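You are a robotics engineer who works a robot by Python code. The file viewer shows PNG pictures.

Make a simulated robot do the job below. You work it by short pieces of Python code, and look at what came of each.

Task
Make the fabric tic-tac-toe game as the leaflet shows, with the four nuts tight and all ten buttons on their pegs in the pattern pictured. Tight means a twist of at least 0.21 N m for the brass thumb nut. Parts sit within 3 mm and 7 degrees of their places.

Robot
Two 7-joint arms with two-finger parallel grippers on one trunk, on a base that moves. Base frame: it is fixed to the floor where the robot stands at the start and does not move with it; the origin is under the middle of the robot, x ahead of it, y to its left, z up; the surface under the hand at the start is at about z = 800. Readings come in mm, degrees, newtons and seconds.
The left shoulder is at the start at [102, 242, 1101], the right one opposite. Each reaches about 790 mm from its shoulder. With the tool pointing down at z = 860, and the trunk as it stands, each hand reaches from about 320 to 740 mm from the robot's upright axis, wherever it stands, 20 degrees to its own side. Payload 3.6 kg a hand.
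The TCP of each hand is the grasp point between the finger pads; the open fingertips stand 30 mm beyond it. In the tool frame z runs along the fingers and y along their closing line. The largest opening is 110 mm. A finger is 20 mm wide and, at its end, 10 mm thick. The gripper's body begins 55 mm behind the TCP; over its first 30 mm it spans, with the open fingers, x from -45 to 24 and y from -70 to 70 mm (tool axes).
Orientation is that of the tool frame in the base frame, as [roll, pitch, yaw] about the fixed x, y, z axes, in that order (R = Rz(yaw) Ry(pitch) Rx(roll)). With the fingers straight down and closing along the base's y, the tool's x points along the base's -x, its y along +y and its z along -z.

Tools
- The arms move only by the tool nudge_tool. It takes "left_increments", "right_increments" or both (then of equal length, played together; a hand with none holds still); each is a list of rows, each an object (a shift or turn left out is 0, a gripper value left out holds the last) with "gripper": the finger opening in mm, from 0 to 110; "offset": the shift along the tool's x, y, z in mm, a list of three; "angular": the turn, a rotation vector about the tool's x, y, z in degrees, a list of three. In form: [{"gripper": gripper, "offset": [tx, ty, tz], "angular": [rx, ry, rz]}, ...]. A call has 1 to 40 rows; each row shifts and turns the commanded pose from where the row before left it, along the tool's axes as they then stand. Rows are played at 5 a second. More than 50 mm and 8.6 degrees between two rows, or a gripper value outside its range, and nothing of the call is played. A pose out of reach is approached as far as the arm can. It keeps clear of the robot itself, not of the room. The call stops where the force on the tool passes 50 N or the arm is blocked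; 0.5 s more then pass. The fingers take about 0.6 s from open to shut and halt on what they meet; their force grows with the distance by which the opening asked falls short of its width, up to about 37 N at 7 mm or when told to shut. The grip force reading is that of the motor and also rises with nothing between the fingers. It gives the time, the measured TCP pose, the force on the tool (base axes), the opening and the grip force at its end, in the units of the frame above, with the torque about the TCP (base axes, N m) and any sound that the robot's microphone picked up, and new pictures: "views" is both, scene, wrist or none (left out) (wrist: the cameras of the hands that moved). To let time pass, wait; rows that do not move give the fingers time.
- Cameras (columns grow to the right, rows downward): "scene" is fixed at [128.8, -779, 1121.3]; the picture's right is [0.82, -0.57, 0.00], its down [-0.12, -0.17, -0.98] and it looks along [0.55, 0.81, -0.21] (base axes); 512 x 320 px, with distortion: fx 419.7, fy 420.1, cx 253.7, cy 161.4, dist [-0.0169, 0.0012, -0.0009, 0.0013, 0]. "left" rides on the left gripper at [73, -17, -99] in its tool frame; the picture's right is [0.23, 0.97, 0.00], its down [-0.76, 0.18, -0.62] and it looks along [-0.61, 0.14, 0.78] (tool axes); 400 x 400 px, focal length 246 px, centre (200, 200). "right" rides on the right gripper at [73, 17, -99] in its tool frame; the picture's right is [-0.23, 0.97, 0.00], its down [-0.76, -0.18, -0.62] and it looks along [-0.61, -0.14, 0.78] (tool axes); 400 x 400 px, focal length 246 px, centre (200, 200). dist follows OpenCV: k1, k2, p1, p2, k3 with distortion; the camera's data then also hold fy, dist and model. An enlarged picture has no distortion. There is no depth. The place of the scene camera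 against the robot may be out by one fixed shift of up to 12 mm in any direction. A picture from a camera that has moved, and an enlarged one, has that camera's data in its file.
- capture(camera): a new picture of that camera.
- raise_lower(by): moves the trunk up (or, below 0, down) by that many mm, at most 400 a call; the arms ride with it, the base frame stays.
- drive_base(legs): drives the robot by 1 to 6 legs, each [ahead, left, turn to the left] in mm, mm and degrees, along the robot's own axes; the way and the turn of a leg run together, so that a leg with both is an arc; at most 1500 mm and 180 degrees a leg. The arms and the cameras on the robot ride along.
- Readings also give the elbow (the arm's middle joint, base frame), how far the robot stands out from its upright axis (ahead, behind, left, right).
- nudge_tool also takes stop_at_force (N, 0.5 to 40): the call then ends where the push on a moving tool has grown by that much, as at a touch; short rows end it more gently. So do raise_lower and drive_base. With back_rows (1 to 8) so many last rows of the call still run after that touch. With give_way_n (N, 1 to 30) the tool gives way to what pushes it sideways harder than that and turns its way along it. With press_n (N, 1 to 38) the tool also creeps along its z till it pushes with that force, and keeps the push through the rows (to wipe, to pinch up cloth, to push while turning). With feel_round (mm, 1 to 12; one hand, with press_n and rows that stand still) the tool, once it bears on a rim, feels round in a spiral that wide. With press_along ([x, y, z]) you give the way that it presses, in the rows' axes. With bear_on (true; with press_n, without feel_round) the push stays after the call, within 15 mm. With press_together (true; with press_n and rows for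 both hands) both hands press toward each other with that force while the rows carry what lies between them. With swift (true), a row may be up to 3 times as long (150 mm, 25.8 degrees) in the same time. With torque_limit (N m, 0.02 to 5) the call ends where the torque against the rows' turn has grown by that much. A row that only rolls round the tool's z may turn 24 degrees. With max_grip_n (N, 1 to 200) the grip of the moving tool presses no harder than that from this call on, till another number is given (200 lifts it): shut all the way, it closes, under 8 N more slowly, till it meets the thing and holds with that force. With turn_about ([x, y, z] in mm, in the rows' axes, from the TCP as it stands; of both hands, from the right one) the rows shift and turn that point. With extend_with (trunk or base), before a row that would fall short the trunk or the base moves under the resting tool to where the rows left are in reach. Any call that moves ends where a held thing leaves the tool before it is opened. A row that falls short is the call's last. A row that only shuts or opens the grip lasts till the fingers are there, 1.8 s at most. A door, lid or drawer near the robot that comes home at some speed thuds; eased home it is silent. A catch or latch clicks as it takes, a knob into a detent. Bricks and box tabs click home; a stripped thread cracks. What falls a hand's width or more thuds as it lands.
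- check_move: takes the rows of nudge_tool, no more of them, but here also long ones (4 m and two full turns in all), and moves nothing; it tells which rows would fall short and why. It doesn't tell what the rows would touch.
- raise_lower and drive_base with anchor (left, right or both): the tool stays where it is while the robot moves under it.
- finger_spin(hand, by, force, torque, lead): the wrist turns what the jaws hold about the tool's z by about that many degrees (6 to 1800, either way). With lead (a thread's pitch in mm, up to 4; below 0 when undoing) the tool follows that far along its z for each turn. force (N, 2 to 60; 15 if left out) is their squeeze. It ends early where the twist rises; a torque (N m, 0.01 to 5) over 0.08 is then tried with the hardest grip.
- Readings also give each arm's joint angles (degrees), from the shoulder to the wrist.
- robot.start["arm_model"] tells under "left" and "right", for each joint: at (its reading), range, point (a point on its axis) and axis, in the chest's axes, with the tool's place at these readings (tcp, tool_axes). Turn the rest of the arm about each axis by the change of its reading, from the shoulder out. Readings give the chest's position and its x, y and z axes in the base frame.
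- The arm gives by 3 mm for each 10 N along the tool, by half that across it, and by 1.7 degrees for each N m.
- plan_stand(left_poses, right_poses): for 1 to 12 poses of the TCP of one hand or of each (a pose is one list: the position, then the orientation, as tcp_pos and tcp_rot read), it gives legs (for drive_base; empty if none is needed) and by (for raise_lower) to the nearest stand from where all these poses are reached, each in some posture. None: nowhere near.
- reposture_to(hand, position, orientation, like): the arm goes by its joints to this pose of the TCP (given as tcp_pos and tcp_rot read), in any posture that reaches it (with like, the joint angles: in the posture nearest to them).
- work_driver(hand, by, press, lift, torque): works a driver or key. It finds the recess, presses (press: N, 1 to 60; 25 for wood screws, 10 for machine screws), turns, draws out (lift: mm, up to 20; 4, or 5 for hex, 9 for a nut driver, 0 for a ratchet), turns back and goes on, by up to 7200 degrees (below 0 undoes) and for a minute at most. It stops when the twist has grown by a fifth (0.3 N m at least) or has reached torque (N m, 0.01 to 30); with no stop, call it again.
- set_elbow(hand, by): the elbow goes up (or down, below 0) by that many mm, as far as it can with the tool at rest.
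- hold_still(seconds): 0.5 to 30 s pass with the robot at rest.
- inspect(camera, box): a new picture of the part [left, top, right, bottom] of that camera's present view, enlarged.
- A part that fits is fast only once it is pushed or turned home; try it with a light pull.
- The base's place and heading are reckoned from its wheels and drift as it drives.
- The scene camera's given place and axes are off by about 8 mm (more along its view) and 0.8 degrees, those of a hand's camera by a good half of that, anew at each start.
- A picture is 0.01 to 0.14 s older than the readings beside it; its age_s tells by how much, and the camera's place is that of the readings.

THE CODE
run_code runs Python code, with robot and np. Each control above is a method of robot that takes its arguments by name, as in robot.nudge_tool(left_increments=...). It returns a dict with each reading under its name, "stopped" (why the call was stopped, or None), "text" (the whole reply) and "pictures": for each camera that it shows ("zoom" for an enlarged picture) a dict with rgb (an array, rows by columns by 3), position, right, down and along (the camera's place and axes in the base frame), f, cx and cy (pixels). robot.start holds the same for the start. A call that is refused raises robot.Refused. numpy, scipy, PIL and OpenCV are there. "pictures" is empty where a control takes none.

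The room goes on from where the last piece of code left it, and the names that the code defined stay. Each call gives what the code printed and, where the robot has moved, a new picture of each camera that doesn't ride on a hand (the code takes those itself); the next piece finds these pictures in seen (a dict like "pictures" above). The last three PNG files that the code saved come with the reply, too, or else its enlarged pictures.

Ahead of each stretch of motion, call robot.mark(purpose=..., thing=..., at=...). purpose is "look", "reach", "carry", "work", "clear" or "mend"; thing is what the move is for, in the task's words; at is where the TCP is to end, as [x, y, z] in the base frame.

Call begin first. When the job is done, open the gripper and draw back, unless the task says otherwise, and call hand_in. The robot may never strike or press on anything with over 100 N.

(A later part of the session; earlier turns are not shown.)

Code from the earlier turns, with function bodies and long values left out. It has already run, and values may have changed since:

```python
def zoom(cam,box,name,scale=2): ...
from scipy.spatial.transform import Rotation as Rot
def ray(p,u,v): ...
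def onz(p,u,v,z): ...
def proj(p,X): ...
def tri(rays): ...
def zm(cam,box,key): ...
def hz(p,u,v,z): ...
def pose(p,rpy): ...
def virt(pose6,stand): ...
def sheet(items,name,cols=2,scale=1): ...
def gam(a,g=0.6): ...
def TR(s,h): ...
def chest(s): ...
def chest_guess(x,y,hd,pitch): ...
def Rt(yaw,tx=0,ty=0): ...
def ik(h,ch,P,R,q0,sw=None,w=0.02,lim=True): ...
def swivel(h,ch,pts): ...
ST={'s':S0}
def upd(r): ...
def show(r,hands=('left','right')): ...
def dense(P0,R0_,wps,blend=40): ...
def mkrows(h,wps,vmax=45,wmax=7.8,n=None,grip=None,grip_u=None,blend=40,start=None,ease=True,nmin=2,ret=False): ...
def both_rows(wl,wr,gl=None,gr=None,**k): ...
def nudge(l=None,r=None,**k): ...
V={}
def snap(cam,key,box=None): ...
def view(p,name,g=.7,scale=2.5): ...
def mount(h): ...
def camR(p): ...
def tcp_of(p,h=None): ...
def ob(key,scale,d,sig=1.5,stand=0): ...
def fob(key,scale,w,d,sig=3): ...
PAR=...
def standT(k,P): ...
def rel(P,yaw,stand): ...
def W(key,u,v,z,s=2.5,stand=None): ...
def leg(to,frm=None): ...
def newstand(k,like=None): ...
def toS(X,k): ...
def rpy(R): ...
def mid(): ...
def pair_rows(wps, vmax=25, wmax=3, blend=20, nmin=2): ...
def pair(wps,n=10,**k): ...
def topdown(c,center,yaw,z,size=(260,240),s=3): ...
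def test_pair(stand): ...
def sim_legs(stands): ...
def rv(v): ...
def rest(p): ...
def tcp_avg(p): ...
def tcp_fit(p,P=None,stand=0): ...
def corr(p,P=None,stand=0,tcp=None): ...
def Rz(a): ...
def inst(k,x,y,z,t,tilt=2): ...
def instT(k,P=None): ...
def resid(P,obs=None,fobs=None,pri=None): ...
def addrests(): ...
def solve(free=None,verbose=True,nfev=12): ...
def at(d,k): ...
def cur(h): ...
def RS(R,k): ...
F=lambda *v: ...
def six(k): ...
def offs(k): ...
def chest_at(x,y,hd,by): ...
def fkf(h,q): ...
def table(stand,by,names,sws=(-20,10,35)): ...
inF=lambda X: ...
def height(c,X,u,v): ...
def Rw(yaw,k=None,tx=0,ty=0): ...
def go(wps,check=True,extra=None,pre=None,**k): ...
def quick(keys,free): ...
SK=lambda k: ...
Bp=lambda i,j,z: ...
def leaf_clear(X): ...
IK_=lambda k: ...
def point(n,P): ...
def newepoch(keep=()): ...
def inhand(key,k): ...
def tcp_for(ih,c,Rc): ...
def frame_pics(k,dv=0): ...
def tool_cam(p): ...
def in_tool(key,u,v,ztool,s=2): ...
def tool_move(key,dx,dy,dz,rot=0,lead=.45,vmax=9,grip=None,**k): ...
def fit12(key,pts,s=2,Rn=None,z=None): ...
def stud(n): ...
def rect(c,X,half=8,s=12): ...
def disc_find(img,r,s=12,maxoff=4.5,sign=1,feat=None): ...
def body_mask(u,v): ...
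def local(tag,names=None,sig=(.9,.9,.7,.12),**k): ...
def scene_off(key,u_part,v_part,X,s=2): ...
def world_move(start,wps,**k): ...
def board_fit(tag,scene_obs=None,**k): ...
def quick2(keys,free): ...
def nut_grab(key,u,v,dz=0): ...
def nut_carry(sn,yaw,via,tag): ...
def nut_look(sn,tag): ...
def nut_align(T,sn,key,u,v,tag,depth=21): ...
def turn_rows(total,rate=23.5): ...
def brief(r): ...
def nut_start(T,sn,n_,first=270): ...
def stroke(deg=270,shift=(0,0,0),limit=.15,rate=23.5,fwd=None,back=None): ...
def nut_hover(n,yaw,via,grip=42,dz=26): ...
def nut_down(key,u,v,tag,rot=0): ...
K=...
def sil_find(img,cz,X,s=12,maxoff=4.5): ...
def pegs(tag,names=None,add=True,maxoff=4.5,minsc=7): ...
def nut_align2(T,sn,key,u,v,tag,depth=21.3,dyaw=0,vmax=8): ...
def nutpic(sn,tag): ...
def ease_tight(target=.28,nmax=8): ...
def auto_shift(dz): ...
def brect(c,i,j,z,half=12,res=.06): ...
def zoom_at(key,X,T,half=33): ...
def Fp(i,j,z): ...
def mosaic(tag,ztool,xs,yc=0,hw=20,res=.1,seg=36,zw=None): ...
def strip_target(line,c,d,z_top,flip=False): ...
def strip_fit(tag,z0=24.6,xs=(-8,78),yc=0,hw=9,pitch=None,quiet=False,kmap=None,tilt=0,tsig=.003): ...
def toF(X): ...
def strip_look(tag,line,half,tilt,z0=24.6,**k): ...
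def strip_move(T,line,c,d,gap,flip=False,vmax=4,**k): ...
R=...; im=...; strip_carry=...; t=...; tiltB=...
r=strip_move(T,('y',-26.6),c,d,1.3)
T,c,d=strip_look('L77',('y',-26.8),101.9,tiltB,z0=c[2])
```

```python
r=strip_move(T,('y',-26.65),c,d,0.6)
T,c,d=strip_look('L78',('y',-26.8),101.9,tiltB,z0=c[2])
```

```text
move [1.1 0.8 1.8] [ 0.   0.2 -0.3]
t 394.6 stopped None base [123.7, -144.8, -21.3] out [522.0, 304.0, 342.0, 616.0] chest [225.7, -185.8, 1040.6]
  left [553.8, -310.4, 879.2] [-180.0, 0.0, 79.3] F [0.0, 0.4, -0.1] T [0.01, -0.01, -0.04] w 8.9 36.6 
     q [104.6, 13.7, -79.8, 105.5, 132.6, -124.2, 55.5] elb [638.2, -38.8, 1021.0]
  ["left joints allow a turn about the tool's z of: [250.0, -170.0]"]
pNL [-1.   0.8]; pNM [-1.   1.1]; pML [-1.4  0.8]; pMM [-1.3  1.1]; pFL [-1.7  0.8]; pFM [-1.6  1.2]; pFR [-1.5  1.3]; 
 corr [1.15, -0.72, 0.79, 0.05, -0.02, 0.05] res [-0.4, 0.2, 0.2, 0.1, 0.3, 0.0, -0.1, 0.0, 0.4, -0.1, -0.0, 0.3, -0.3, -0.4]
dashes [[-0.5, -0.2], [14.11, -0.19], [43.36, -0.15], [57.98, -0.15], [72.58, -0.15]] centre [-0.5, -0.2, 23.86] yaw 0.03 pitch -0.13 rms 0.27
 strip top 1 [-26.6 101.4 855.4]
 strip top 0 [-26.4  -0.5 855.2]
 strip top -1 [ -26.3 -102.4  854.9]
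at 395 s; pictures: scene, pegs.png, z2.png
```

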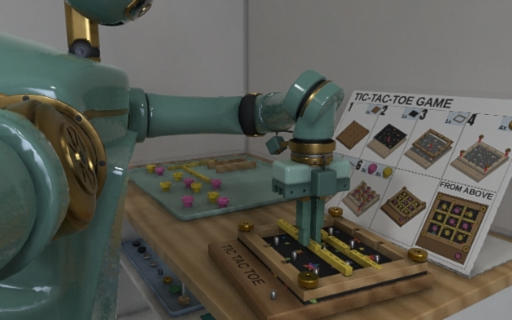

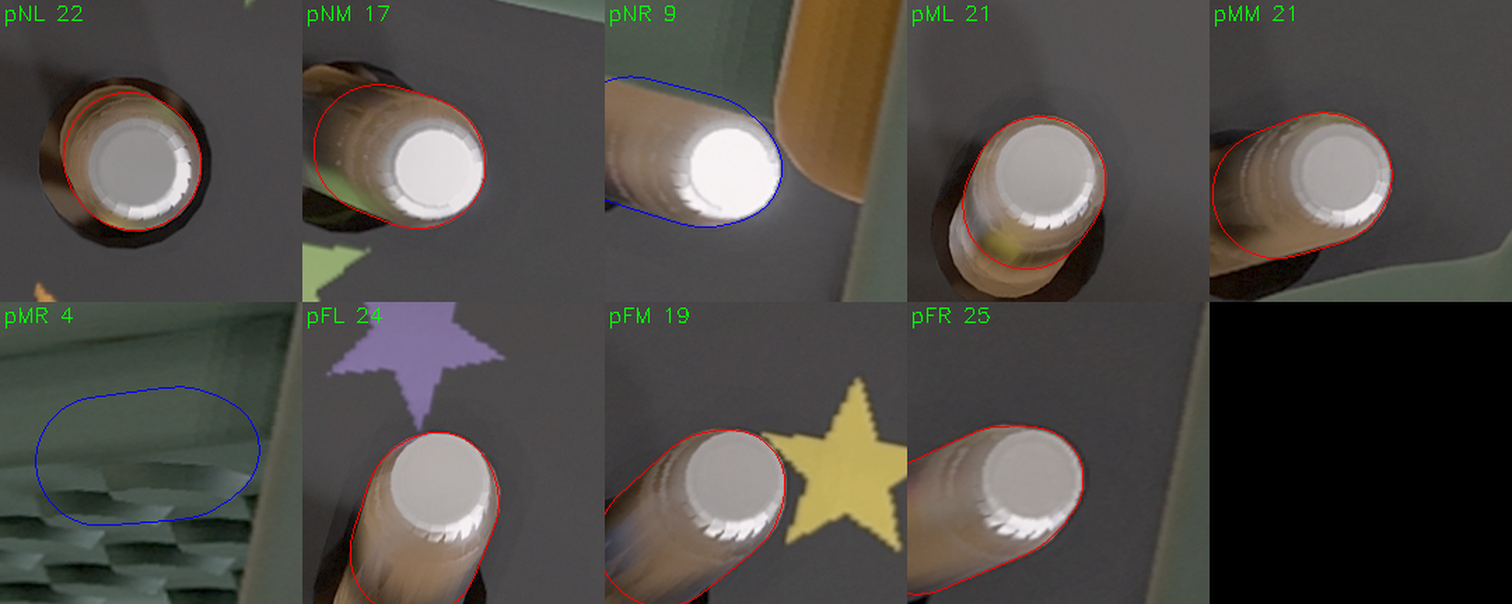

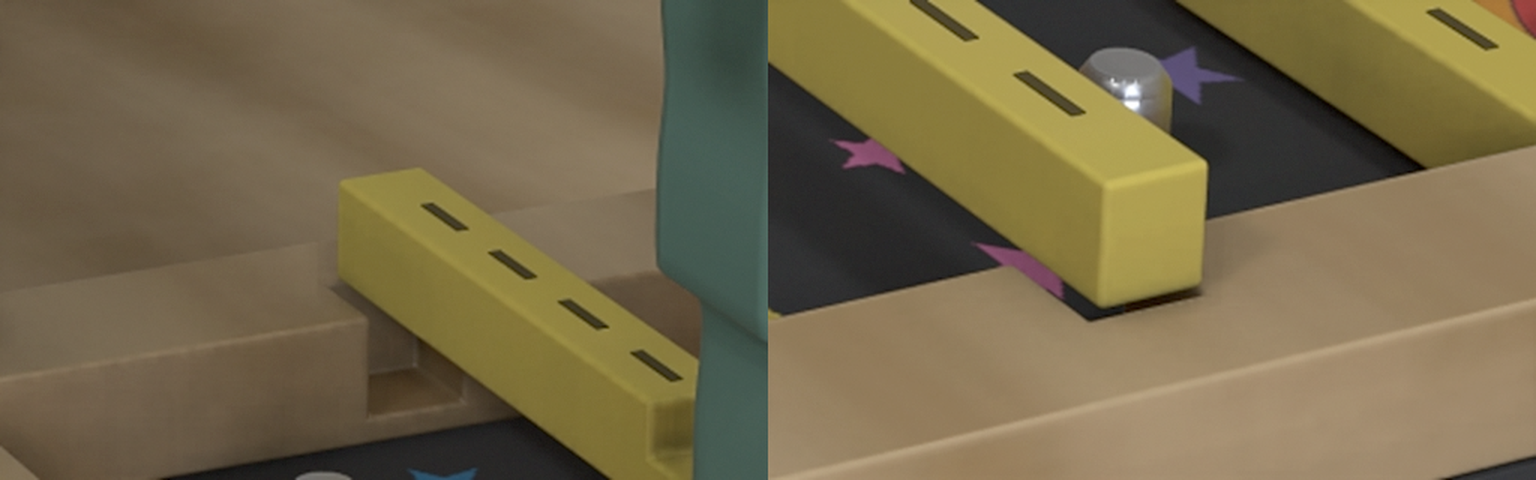

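```python
def strip_in(T,dx,dy,thing='long strip',force=8):
    t,R=T;mv=R.T@(Rz(PAR['bt'])@[dx,dy,0])
    robot.mark(purpose='work',thing=thing,at=(np.array(ST['s']['left_tcp_pos'])-[0,0,12]).tolist())
    r=nudge([{'offset':[float(mv[0]),float(mv[1]),0.2]},{'offset':[0,0,1.0]},{'offset':[0,0,1.3]},{'offset':[0,0,1.5]}],stop_at_force=5);brief(r)
    if not r['stopped'] and abs(r['left_contact_force'][2])<2:
        r=nudge([{'offset':[0,0,0]}]*6,press_n=force);brief(r)
strip_in(T,-0.2,0.55)
T,c,d=strip_look('L79',('y',-26.8),101.9,tiltB,z0=c[2],tsig=.02)
```

```text
t 395.9 [553.8, -310.9, 875.5] [-179.9, 0.1, 79.2] F [-1.6, 1.1, 0.3] T [-0.06, 0.04, -0.12] w 8.9 37.2 j [132.0, -124.0, 55.2] elb [636.4, -39.9, 1016.8]  []
t 397.2 [555.1, -310.6, 867.5] [-180.0, 0.1, 79.2] F [-2.1, -0.2, 8.0] T [0.07, 0.03, -0.06] w 8.9 37.3 j [130.4, -123.5, 54.7] elb [636.2, -33.5, 1011.7]  []
pNL [-0.1  0.7]; pNM [-0.1  1. ]; pML [-0.5  0.6]; pMM [-0.4  1. ]; pFL [-0.8  0.7]; pFM [-0.6  1. ]; 
 corr [0.27, -0.6, 0.66, 0.03, -0.02, 0.05] res [-0.2, 0.5, -0.1, -0.0, 0.3, -0.4, -0.2, -0.1, 0.4, 0.2, -0.2, -0.1]
dashes [[-0.55, -0.2], [14.1, -0.17], [43.32, -0.14], [57.98, -0.1], [72.58, -0.1]] centre [-0.52, -0.2, 23.83] yaw 0.08 pitch 0.03 rms 0.29
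 strip top 1 [-26.4 101.6 843.6]
 strip top 0 [-26.5  -0.3 843.9]
 strip top -1 [ -26.5 -102.2  844.1]
at 397 s; pictures: scene, pegs.png, z2.png
```

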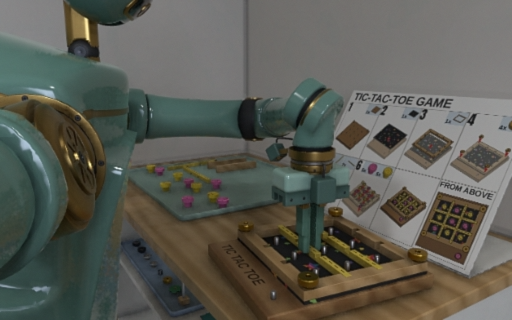

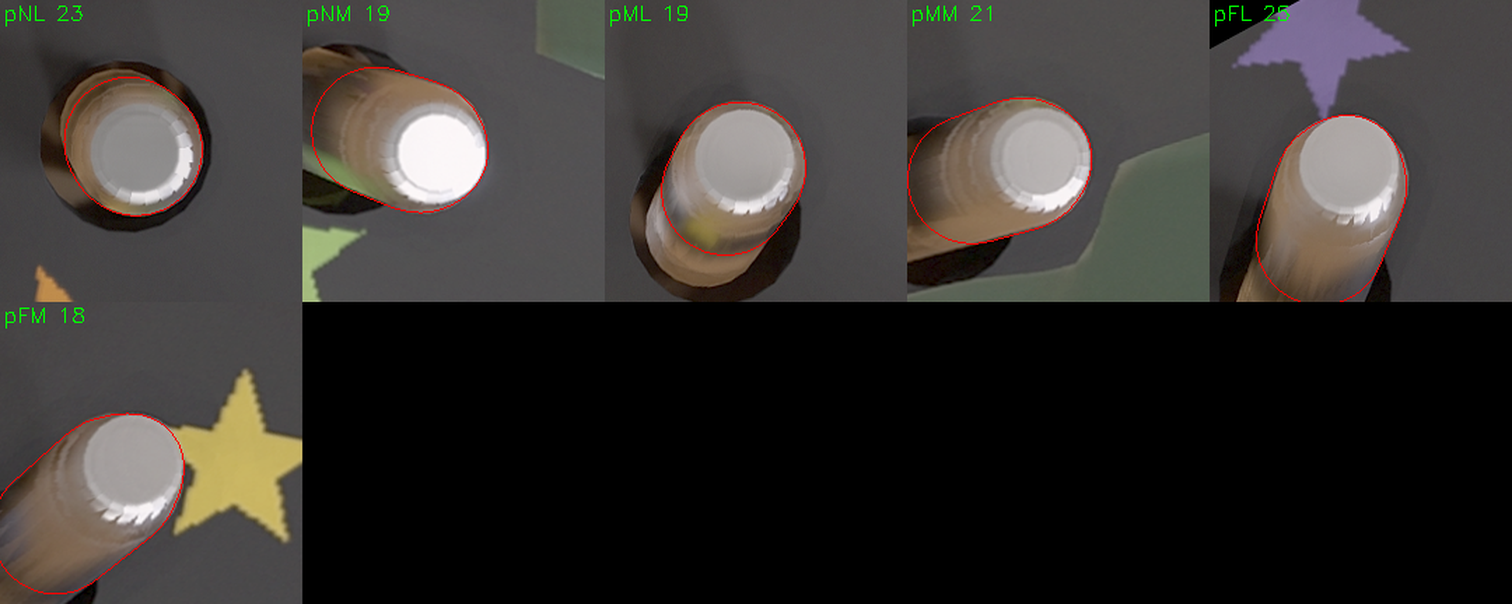

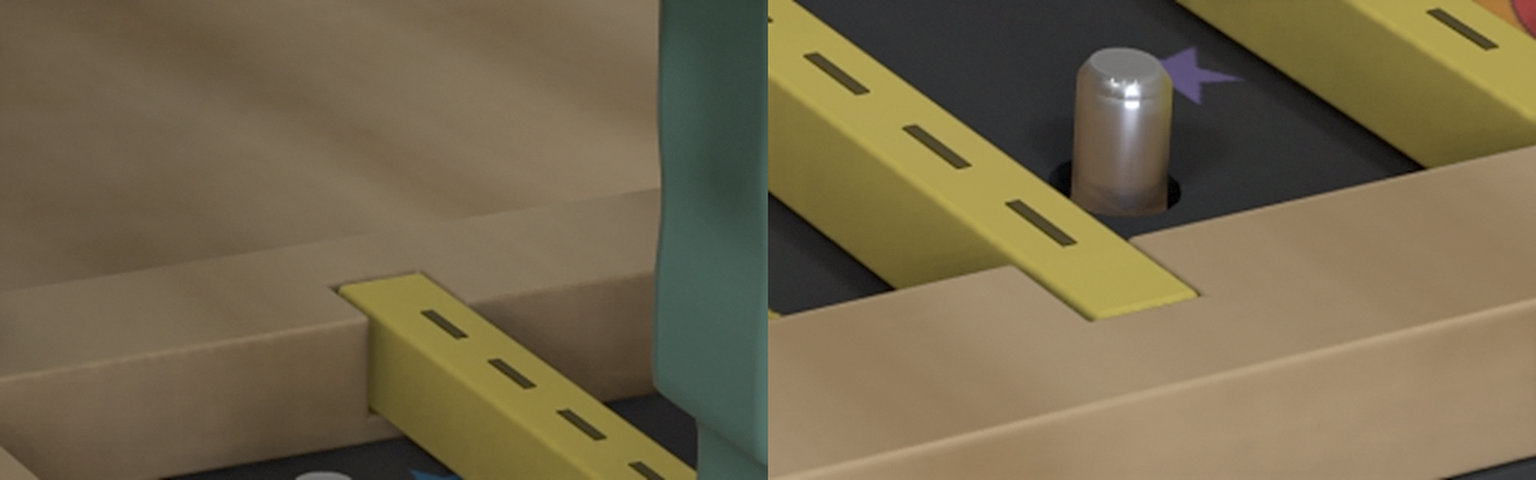

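```python
def strip_fetch(centre,yaw,via,tag,thing='short strip'):
    t,R=cur('left');cB=toS(list(centre)+[806.3],K)
    robot.mark(purpose='clear',thing='strip',at=(t+[0,0,45]).tolist())
    r=nudge([{'gripper':14.5}]);brief(r)
    robot.mark(purpose='reach',thing=thing,at=[float(cB[0]),float(cB[1]),840])
    r=go([(t+[0,0,52],R)]+via+[(cB+[0,0,108],Rw(yaw)),(cB+[0,0,78],)],blend=[26]+[150]*len(via)+[18],grip=26,grip_u=.9)
    if r:
        p=snap('left',tag);view(p,'z1.png',.7,2.5)
        im=mosaic(tag,None,(-115,85),yc=2,hw=25,res=.1,zw=817.1)
        sheet([im[:,:1000],im[:,1000:]],'z2.png',cols=1,scale=1.4)
        print(tcp_fit(V[tag],stand=K)[0],rpy(tcp_fit(V[tag],stand=K)[1]))
strip_fetch((681,317.5),86.2,[(np.array([610,10,925.]),Rw(83))],'L80')
```

```text
t 398.2 [555.6, -311.1, 867.0] [-180.0, 0.1, 79.3] F [0.2, 0.1, 0.1] T [0.01, -0.03, 0.02] w 14.8 0.1 j [130.4, -123.4, 54.7] elb [635.9, -35.2, 1011.8]  []
t 402.2 stopped None base [123.7, -144.8, -21.3] out [403.0, 304.0, 730.0, 615.0] chest [224.7, -185.8, 1041.1]
  left [671.9, 324.2, 884.5] [-179.4, 0.0, 86.8] F [0.3, 0.6, 0.2] T [0.02, 0.02, -0.01] w 25.7 0.1 
     q [109.2, 106.4, -84.0, 94.1, 131.7, -121.0, -42.6] elb [385.8, 340.5, 1039.6]
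  ["left joints allow a turn about the tool's z of: [150.0, -260.0]"]
[679.4 319.6 883.8] [-179.49, 0.02, 86.19]
at 402 s; pictures: scene, z1.png, z2.png
```

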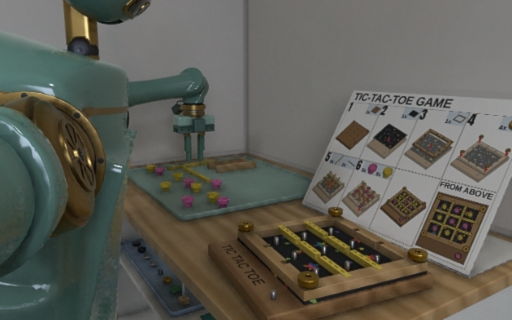

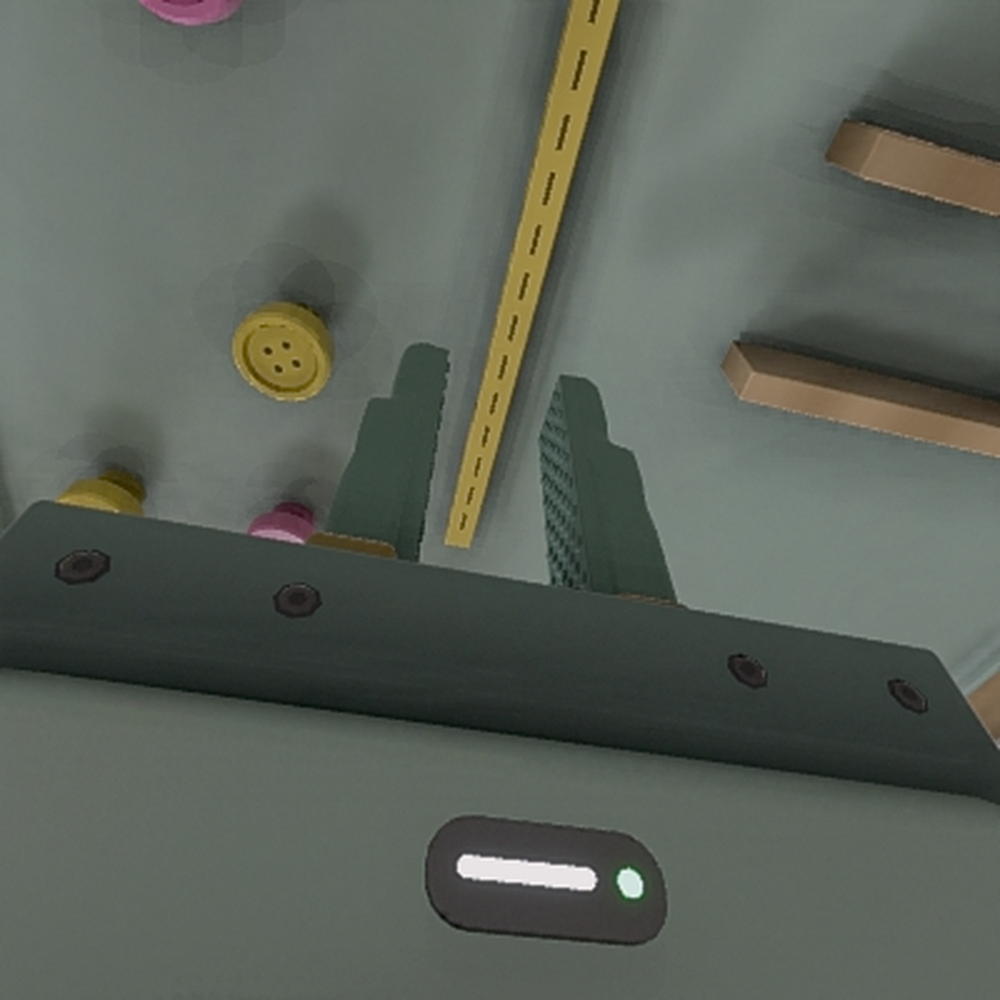

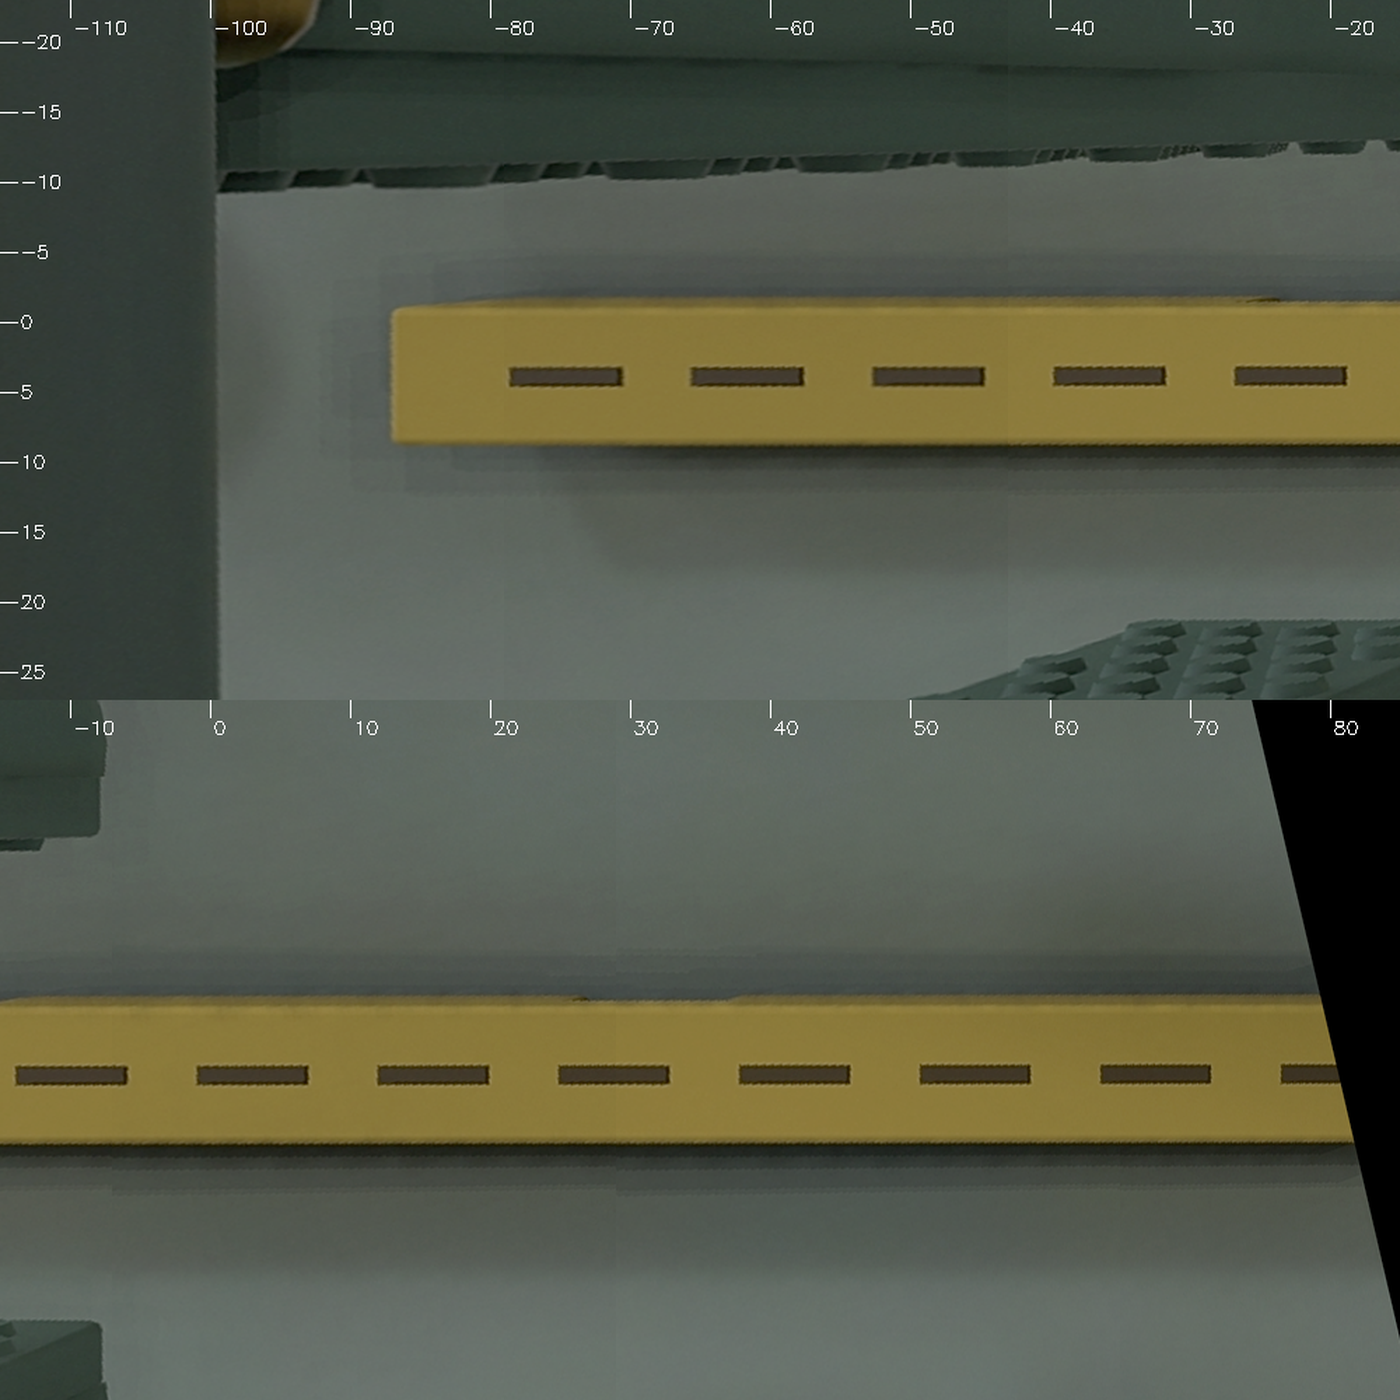

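```python
DS=12.93
def strip_grab(tag,dx,dy,rot,tag2):
    t,R=tcp_fit(V[tag],stand=K);dz=t[2]-817.1-23.0
    t0,R0_=tcp_fit(V[tag]);R2=R0_@rv([0,0,rot]);p=t0+R0_@[dx,dy,0]
    r=go([(p+R0_@[0,0,dz*.45],R2),(p+R0_@[0,0,dz],)],start=(t0,R0_),vmax=12,blend=6,grip=20,stop_at_force=5)
    if r['stopped']: return
    r=nudge([{'gripper':0}]);brief(r)
    t,R=tcp_fit(snap('left',tag2),stand=K);tilt=-R[2,0]/R[2,2]
    c,d,im=strip_fit(tag2+'s',t[2]-817.1,tilt=tilt,tsig=.001,pitch=DS);sheet([im],'z1.png',cols=1,scale=.8)
    if 8<r['left_gripper_width']<10.5 and abs(c[0])<3.5: return c,d,tilt
g=strip_grab('L80',3.0,3.8,-0.06,'L81')
if g:
    c,d,tiltC=g
    r=strip_carry(('x',-30.75),c,d,[(np.array([600,10,928.]),Rw(120))],flip=True,thing='short strip',gap=10)
    if r: T,c,d=strip_look('L82',('x',-30.75),90.1,tiltC,z0=c[2],pitch=DS)
```

```text
t 404.6 stopped None base [123.8, -144.8, -21.3] out [408.0, 303.0, 733.0, 615.0] chest [226.4, -185.8, 1038.4]
  left [679.0, 326.4, 840.0] [-179.5, 0.0, 86.8] F [-0.7, -0.2, 0.3] T [0.0, -0.03, -0.02] w 19.7 0.0 
     q [108.9, 106.0, -90.7, 93.3, 125.4, -110.1, -49.0] elb [393.3, 341.8, 1031.2]
  ["left joints allow a turn about the tool's z of: [130.0, -230.0]"]
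t 405.1 [679.0, 326.5, 839.6] [-179.5, 0.0, 86.8] F [-0.9, 0.9, 0.7] T [-0.05, 0.01, 0.02] w 9.1 36.5 j [125.3, -110.0, -49.1] elb [393.3, 341.8, 1031.2]  []
dashes [[1.8, -0.3], [14.71, -0.3], [27.58, -0.31], [40.45, -0.33], [53.33, -0.34], [66.2, -0.35]] centre [1.53, -0.24, 23.19] yaw -0.06 pitch -0.06 rms 0.20
t 409.4 stopped None base [123.7, -144.8, -21.3] out [554.0, 304.0, 314.0, 616.0] chest [225.8, -186.1, 1040.4]
  left [576.3, -348.0, 884.7] [179.7, 0.3, 169.2] F [-0.3, 0.8, -0.2] T [0.05, 0.0, -0.02] w 9.1 37.2 
     q [111.3, 8.7, -86.5, 93.7, 131.6, -115.4, 134.2] elb [628.7, -63.3, 1055.7]
  ["left joints allow a turn about the tool's z of: [330.0, -80.0]"]
pNL [-1.3 -1.3]; pNM [-1.3 -0.8]; pNR [-1.3 -0.3]; pML [-1.5 -1.1]; pMM [-1.5 -0.8]; pMR [-1.5 -0.4]; pFL [-1.5 -1. ]; pFR [-1.6 -0.5]; 
 corr [1.2, 0.57, 0.79, 0.04, 0.09, 0.09] res [0.6, 0.4, 0.1, 0.3, -0.6, 0.2, 0.1, -0.2, 0.1, 0.1, -0.2, -0.0, 0.1, -0.8, -0.1, -0.5]
dashes [[1.33, -0.23], [14.22, -0.2], [27.18, -0.21], [40.1, -0.2], [53.02, -0.2], [65.93, -0.2]] centre [1.29, -0.21, 23.25] yaw 0.01 pitch -0.04 rms 0.25
 strip top 1 [-88.8 -30.4 861.3]
 strip top 0 [  1.3 -30.2 861.6]
 strip top -1 [ 91.4 -30.1 861.9]
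at 409 s; pictures: scene, z1.png, pegs.png, z2.png
```

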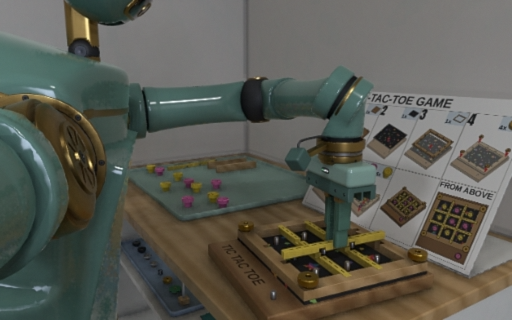

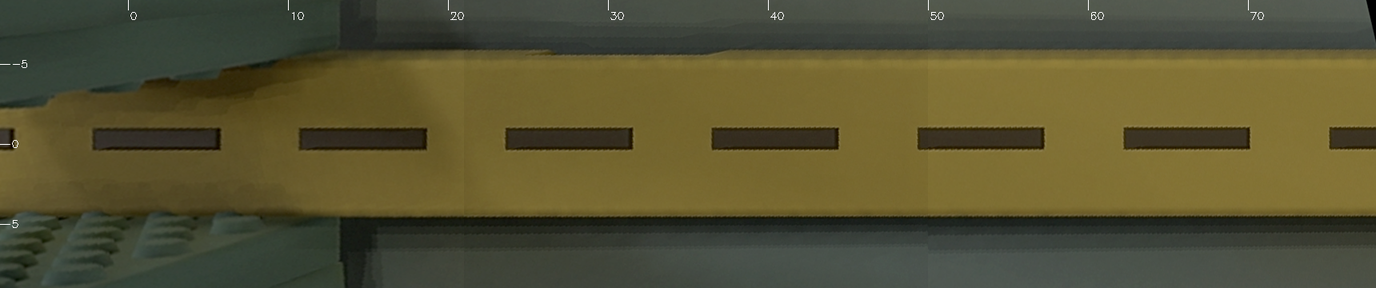

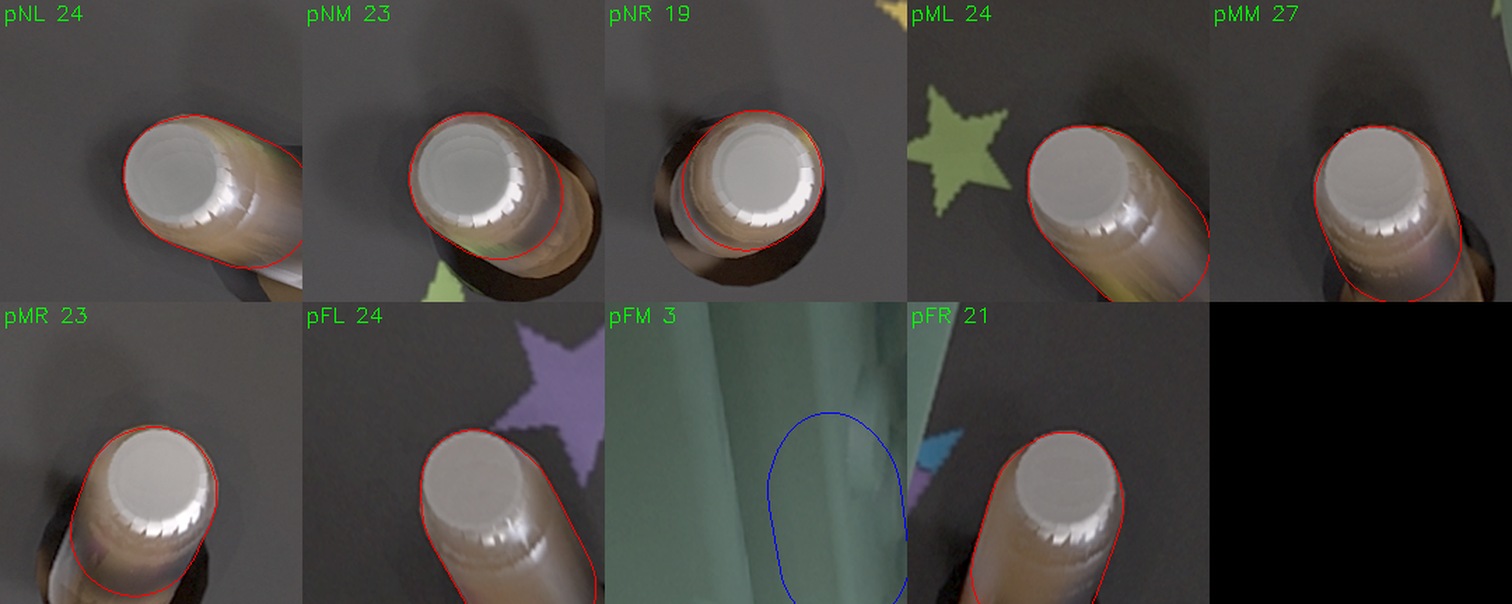

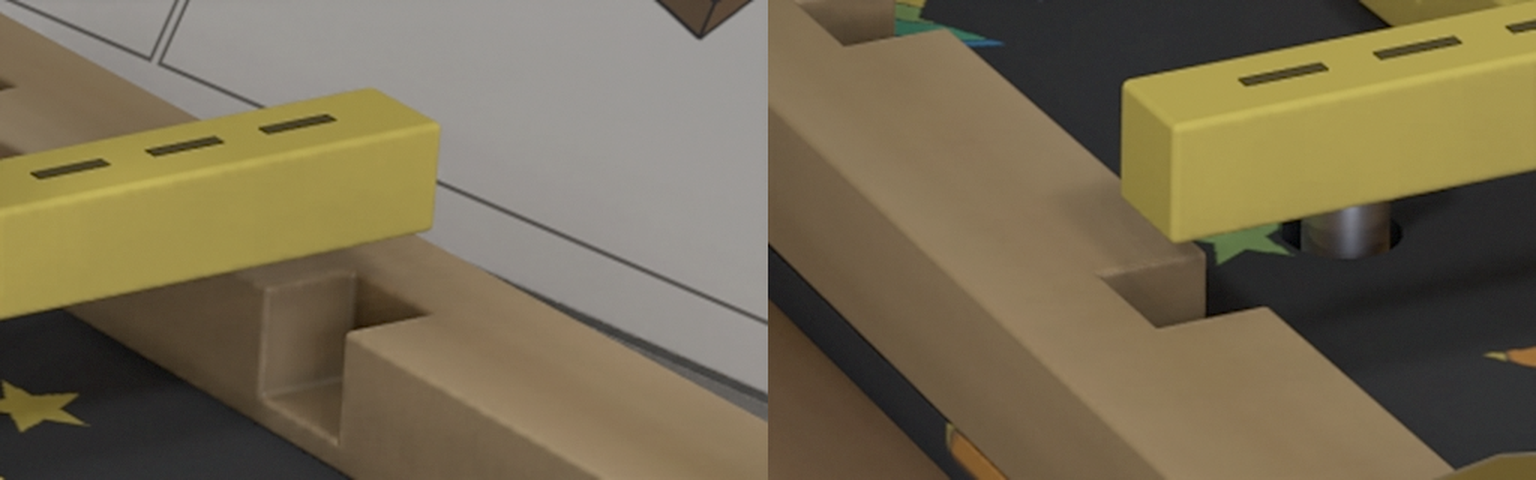

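```python
def strip_move(T,line,c,d,gap,flip=False,vmax=4,gain=1,bias=(0,0),**k):
    P,Rr=strip_target(line,c,d,843.9+10.8+gap,flip);t,R=T;P=P+Rz(PAR['bt'])@[bias[0],bias[1],0]
    P[:2]=t[:2]+gain*(P[:2]-t[:2]);Rr=R@Rot.from_rotvec(gain*Rot.from_matrix(R.T@Rr).as_rotvec()).as_matrix()
    print('move',np.round(R.T@(P-t),2),np.round(np.degrees(Rot.from_matrix(R.T@Rr).as_rotvec()),2))
    mid=P+[0,0,(t[2]-P[2])*.45]
    return go([(mid,Rr),(P,)],start=(t,R),vmax=vmax,blend=1,nmin=2,**k)
r=strip_move(T,('x',-30.75),c,d,1.0,flip=True,gain=.55,bias=(.15,0))
T,c,d=strip_look('L83',('x',-30.75),90.1,tiltC,z0=c[2],pitch=DS)
```

```text
move [ 0.6 -0.3  5.9] [0.2 0.1 0.1]
t 410.2 stopped None base [123.7, -144.8, -21.3] out [554.0, 303.0, 313.0, 616.0] chest [225.9, -186.1, 1040.4]
  left [576.5, -347.7, 877.3] [179.7, 0.3, 169.2] F [-0.2, 1.0, -1.3] T [-0.03, -0.01, -0.01] w 9.1 36.5 
     q [110.6, 8.7, -86.8, 93.9, 130.7, -114.8, 134.0] elb [627.5, -62.8, 1052.4]
  ["left joints allow a turn about the tool's z of: [330.0, -80.0]"]
pNL [-1.3 -1. ]; pNM [-1.2 -0.5]; pNR [-1.3 -0.1]; pML [-1.3 -0.8]; pMM [-1.4 -0.5]; pMR [-1.4 -0.2]; pFL [-1.1 -0.6]; pFR [-1.3 -0.3]; 
 corr [1.2, 0.34, 0.51, 0.05, 0.13, 0.07] res [0.6, 0.7, 0.3, 0.1, -0.6, 0.6, 0.4, -0.3, -0.1, 0.0, -0.3, -0.1, 0.1, -0.9, -0.2, -0.6]
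dashes [[1.3, -0.24], [14.2, -0.2], [27.15, -0.2], [40.1, -0.2], [53.03, -0.2], [65.93, -0.2]] centre [1.3, -0.22, 23.25] yaw 0.02 pitch -0.03 rms 0.32
 strip top 1 [-89.3 -30.9 855.1]
 strip top 0 [  0.8 -30.8 855.5]
 strip top -1 [ 90.9 -30.6 855.8]
at 410 s; pictures: scene, pegs.png, z2.png
```

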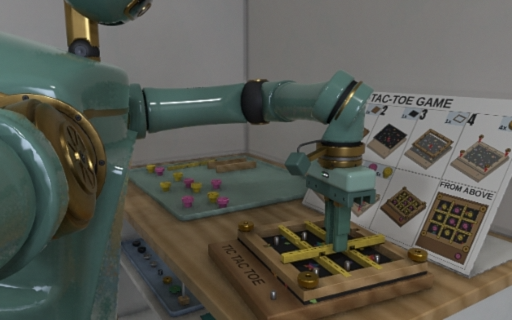

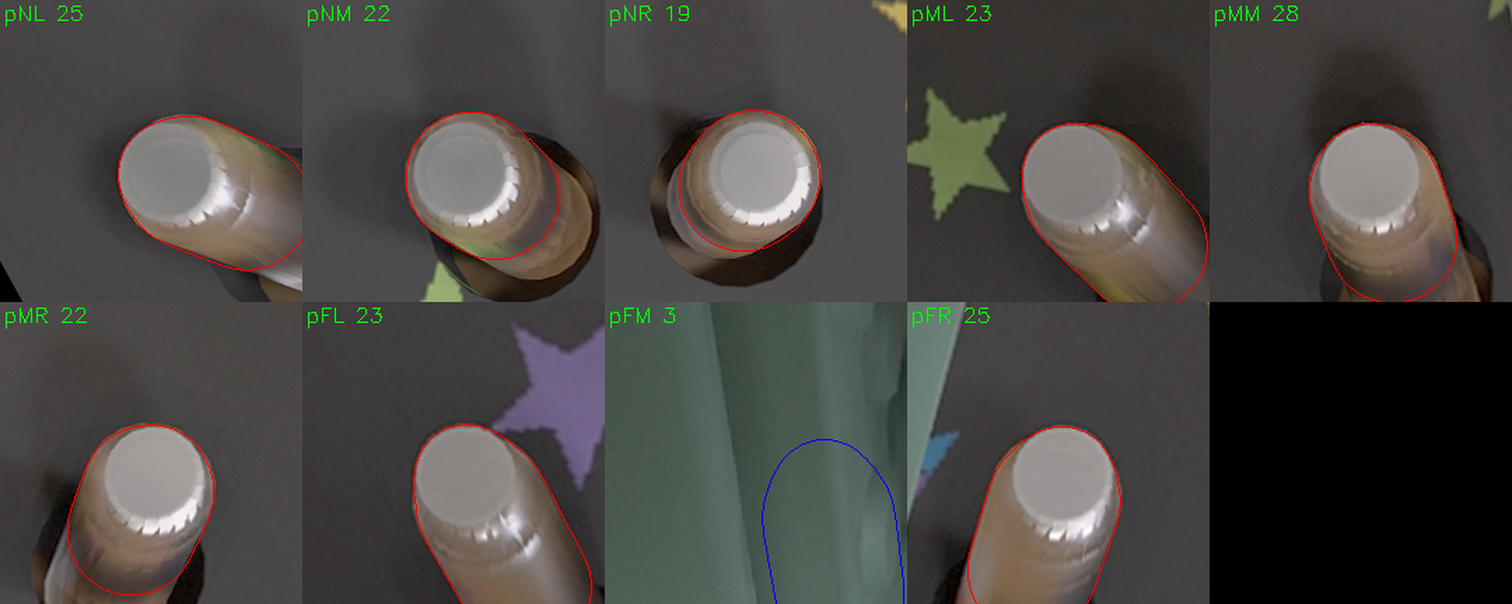

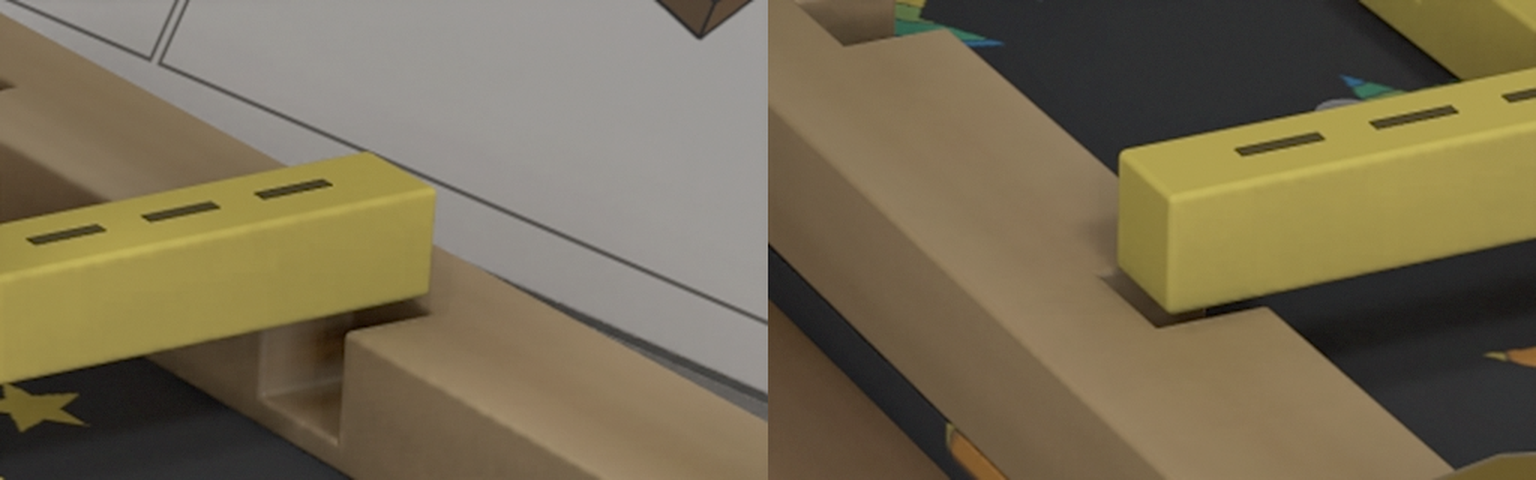

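```python
strip_in(T,-0.65,0.0,thing='short strip',force=9)
T,c,d=strip_look('L84',('x',-30.75),90.1,tiltC,z0=c[2],pitch=DS,tsig=.02)
```

```text
t 411.5 [576.2, -346.6, 874.8] [-179.9, 0.2, 169.2] F [0.2, 0.5, 0.3] T [-0.01, -0.02, -0.09] w 9.1 37.0 j [129.9, -114.3, 133.7] elb [631.2, -64.3, 1048.5]  []
t 412.8 [574.1, -347.8, 866.3] [-179.8, 0.1, 169.2] F [1.4, -0.6, 8.8] T [0.0, 0.12, -0.01] w 9.1 37.1 j [128.5, -113.5, 133.2] elb [633.5, -63.3, 1038.4]  []
pNL [-2.1 -1.9]; pNM [-2.  -1.2]; pNR [-2.  -0.5]; pML [-2.4 -1.6]; pMM [-2.3 -1.1]; pMR [-2.3 -0.5]; pFL [-2.4 -1.4]; pFR [-2.4 -0.6]; 
 corr [1.83, 0.83, 1.01, 0.06, 0.17, 0.05] res [0.6, 0.6, 0.1, 0.5, -0.6, 0.3, 0.3, -0.1, 0.3, -0.3, -0.4, -0.0, 0.0, -0.8, -0.2, -0.6]
dashes [[1.28, -0.22], [14.18, -0.19], [27.14, -0.18], [40.1, -0.16], [53.0, -0.15], [65.93, -0.15]] centre [1.27, -0.21, 23.23] yaw 0.07 pitch 0.10 rms 0.27
 strip top 1 [-89.9 -30.6 843.7]
 strip top 0 [  0.2 -30.7 843.8]
 strip top -1 [ 90.3 -30.9 843.9]
at 413 s; pictures: scene, pegs.png, z2.png
```

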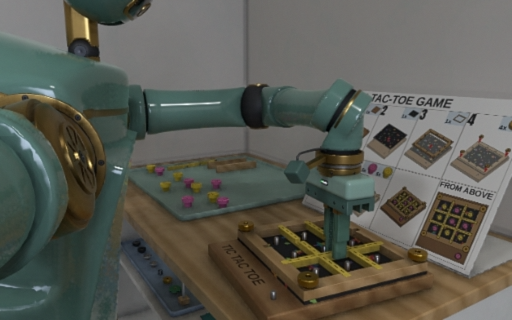

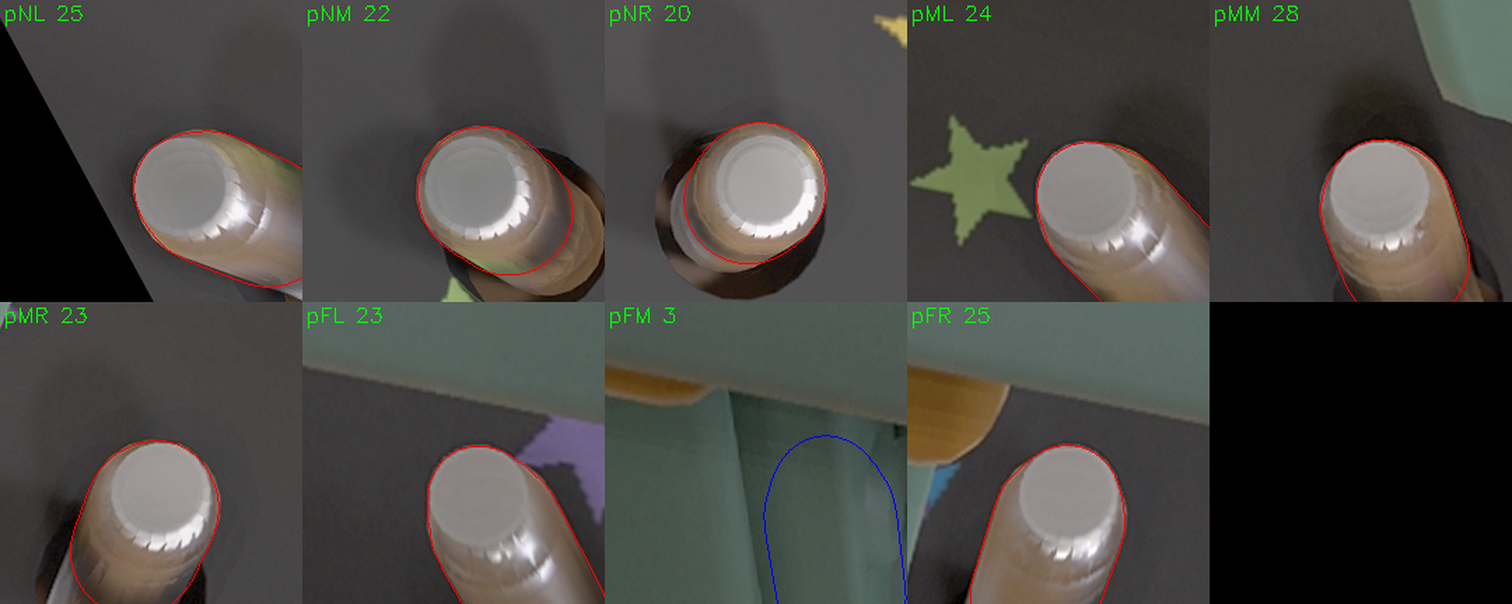

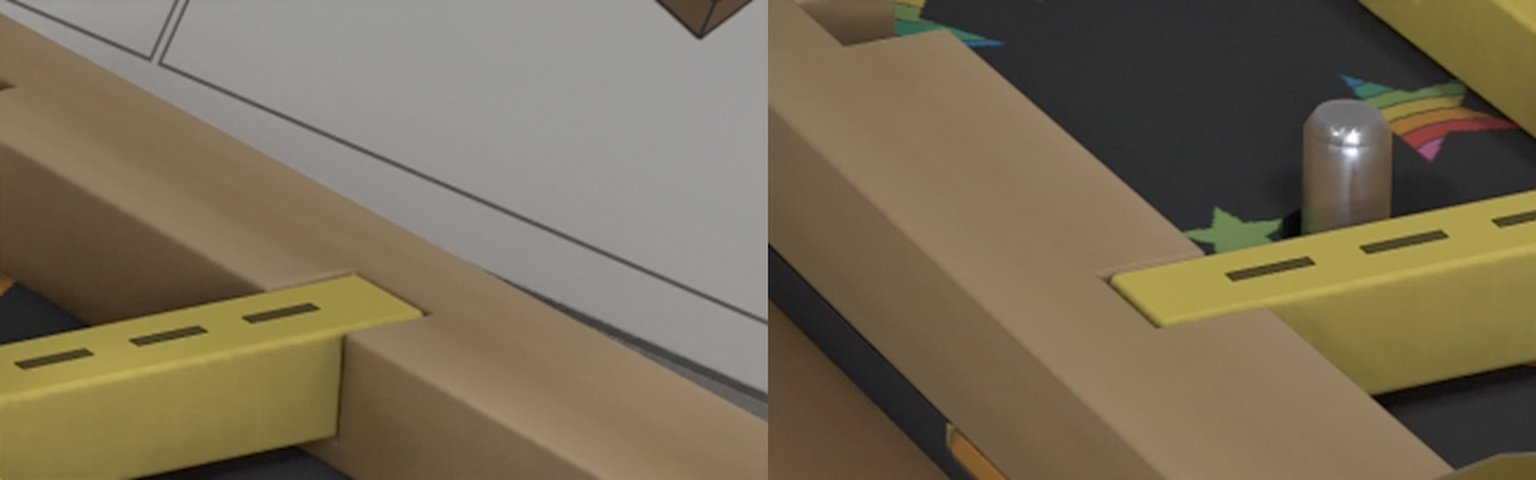

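```python
strip_fetch((731,434.5),182.9,[(np.array([640,40,925.]),Rw(176))],'L85')
```

```text
t 414.3 [574.1, -348.1, 866.3] [-179.9, 0.1, 169.2] F [-0.9, 0.2, 0.0] T [0.0, 0.0, 0.0] w 14.2 0.0 j [128.7, -113.6, 133.3] elb [632.6, -64.5, 1040.5]  []
t 418.9 stopped None base [123.7, -144.8, -21.3] out [399.0, 304.0, 825.0, 615.0] chest [225.2, -186.6, 1039.9]
  left [724.2, 440.2, 881.9] [180.0, 0.4, -176.7] F [-0.2, 0.3, -0.4] T [0.04, 0.0, -0.01] w 26.0 0.1 
     q [110.2, 91.7, -82.5, 51.2, 124.9, -120.0, 24.6] elb [463.8, 316.6, 1038.7]
  ["left joints allow a turn about the tool's z of: [190.0, -140.0]"]
[732.9 433.8 881.8] [-180.0, 0.41, -177.36]
at 419 s; pictures: scene, z1.png, z2.png
```

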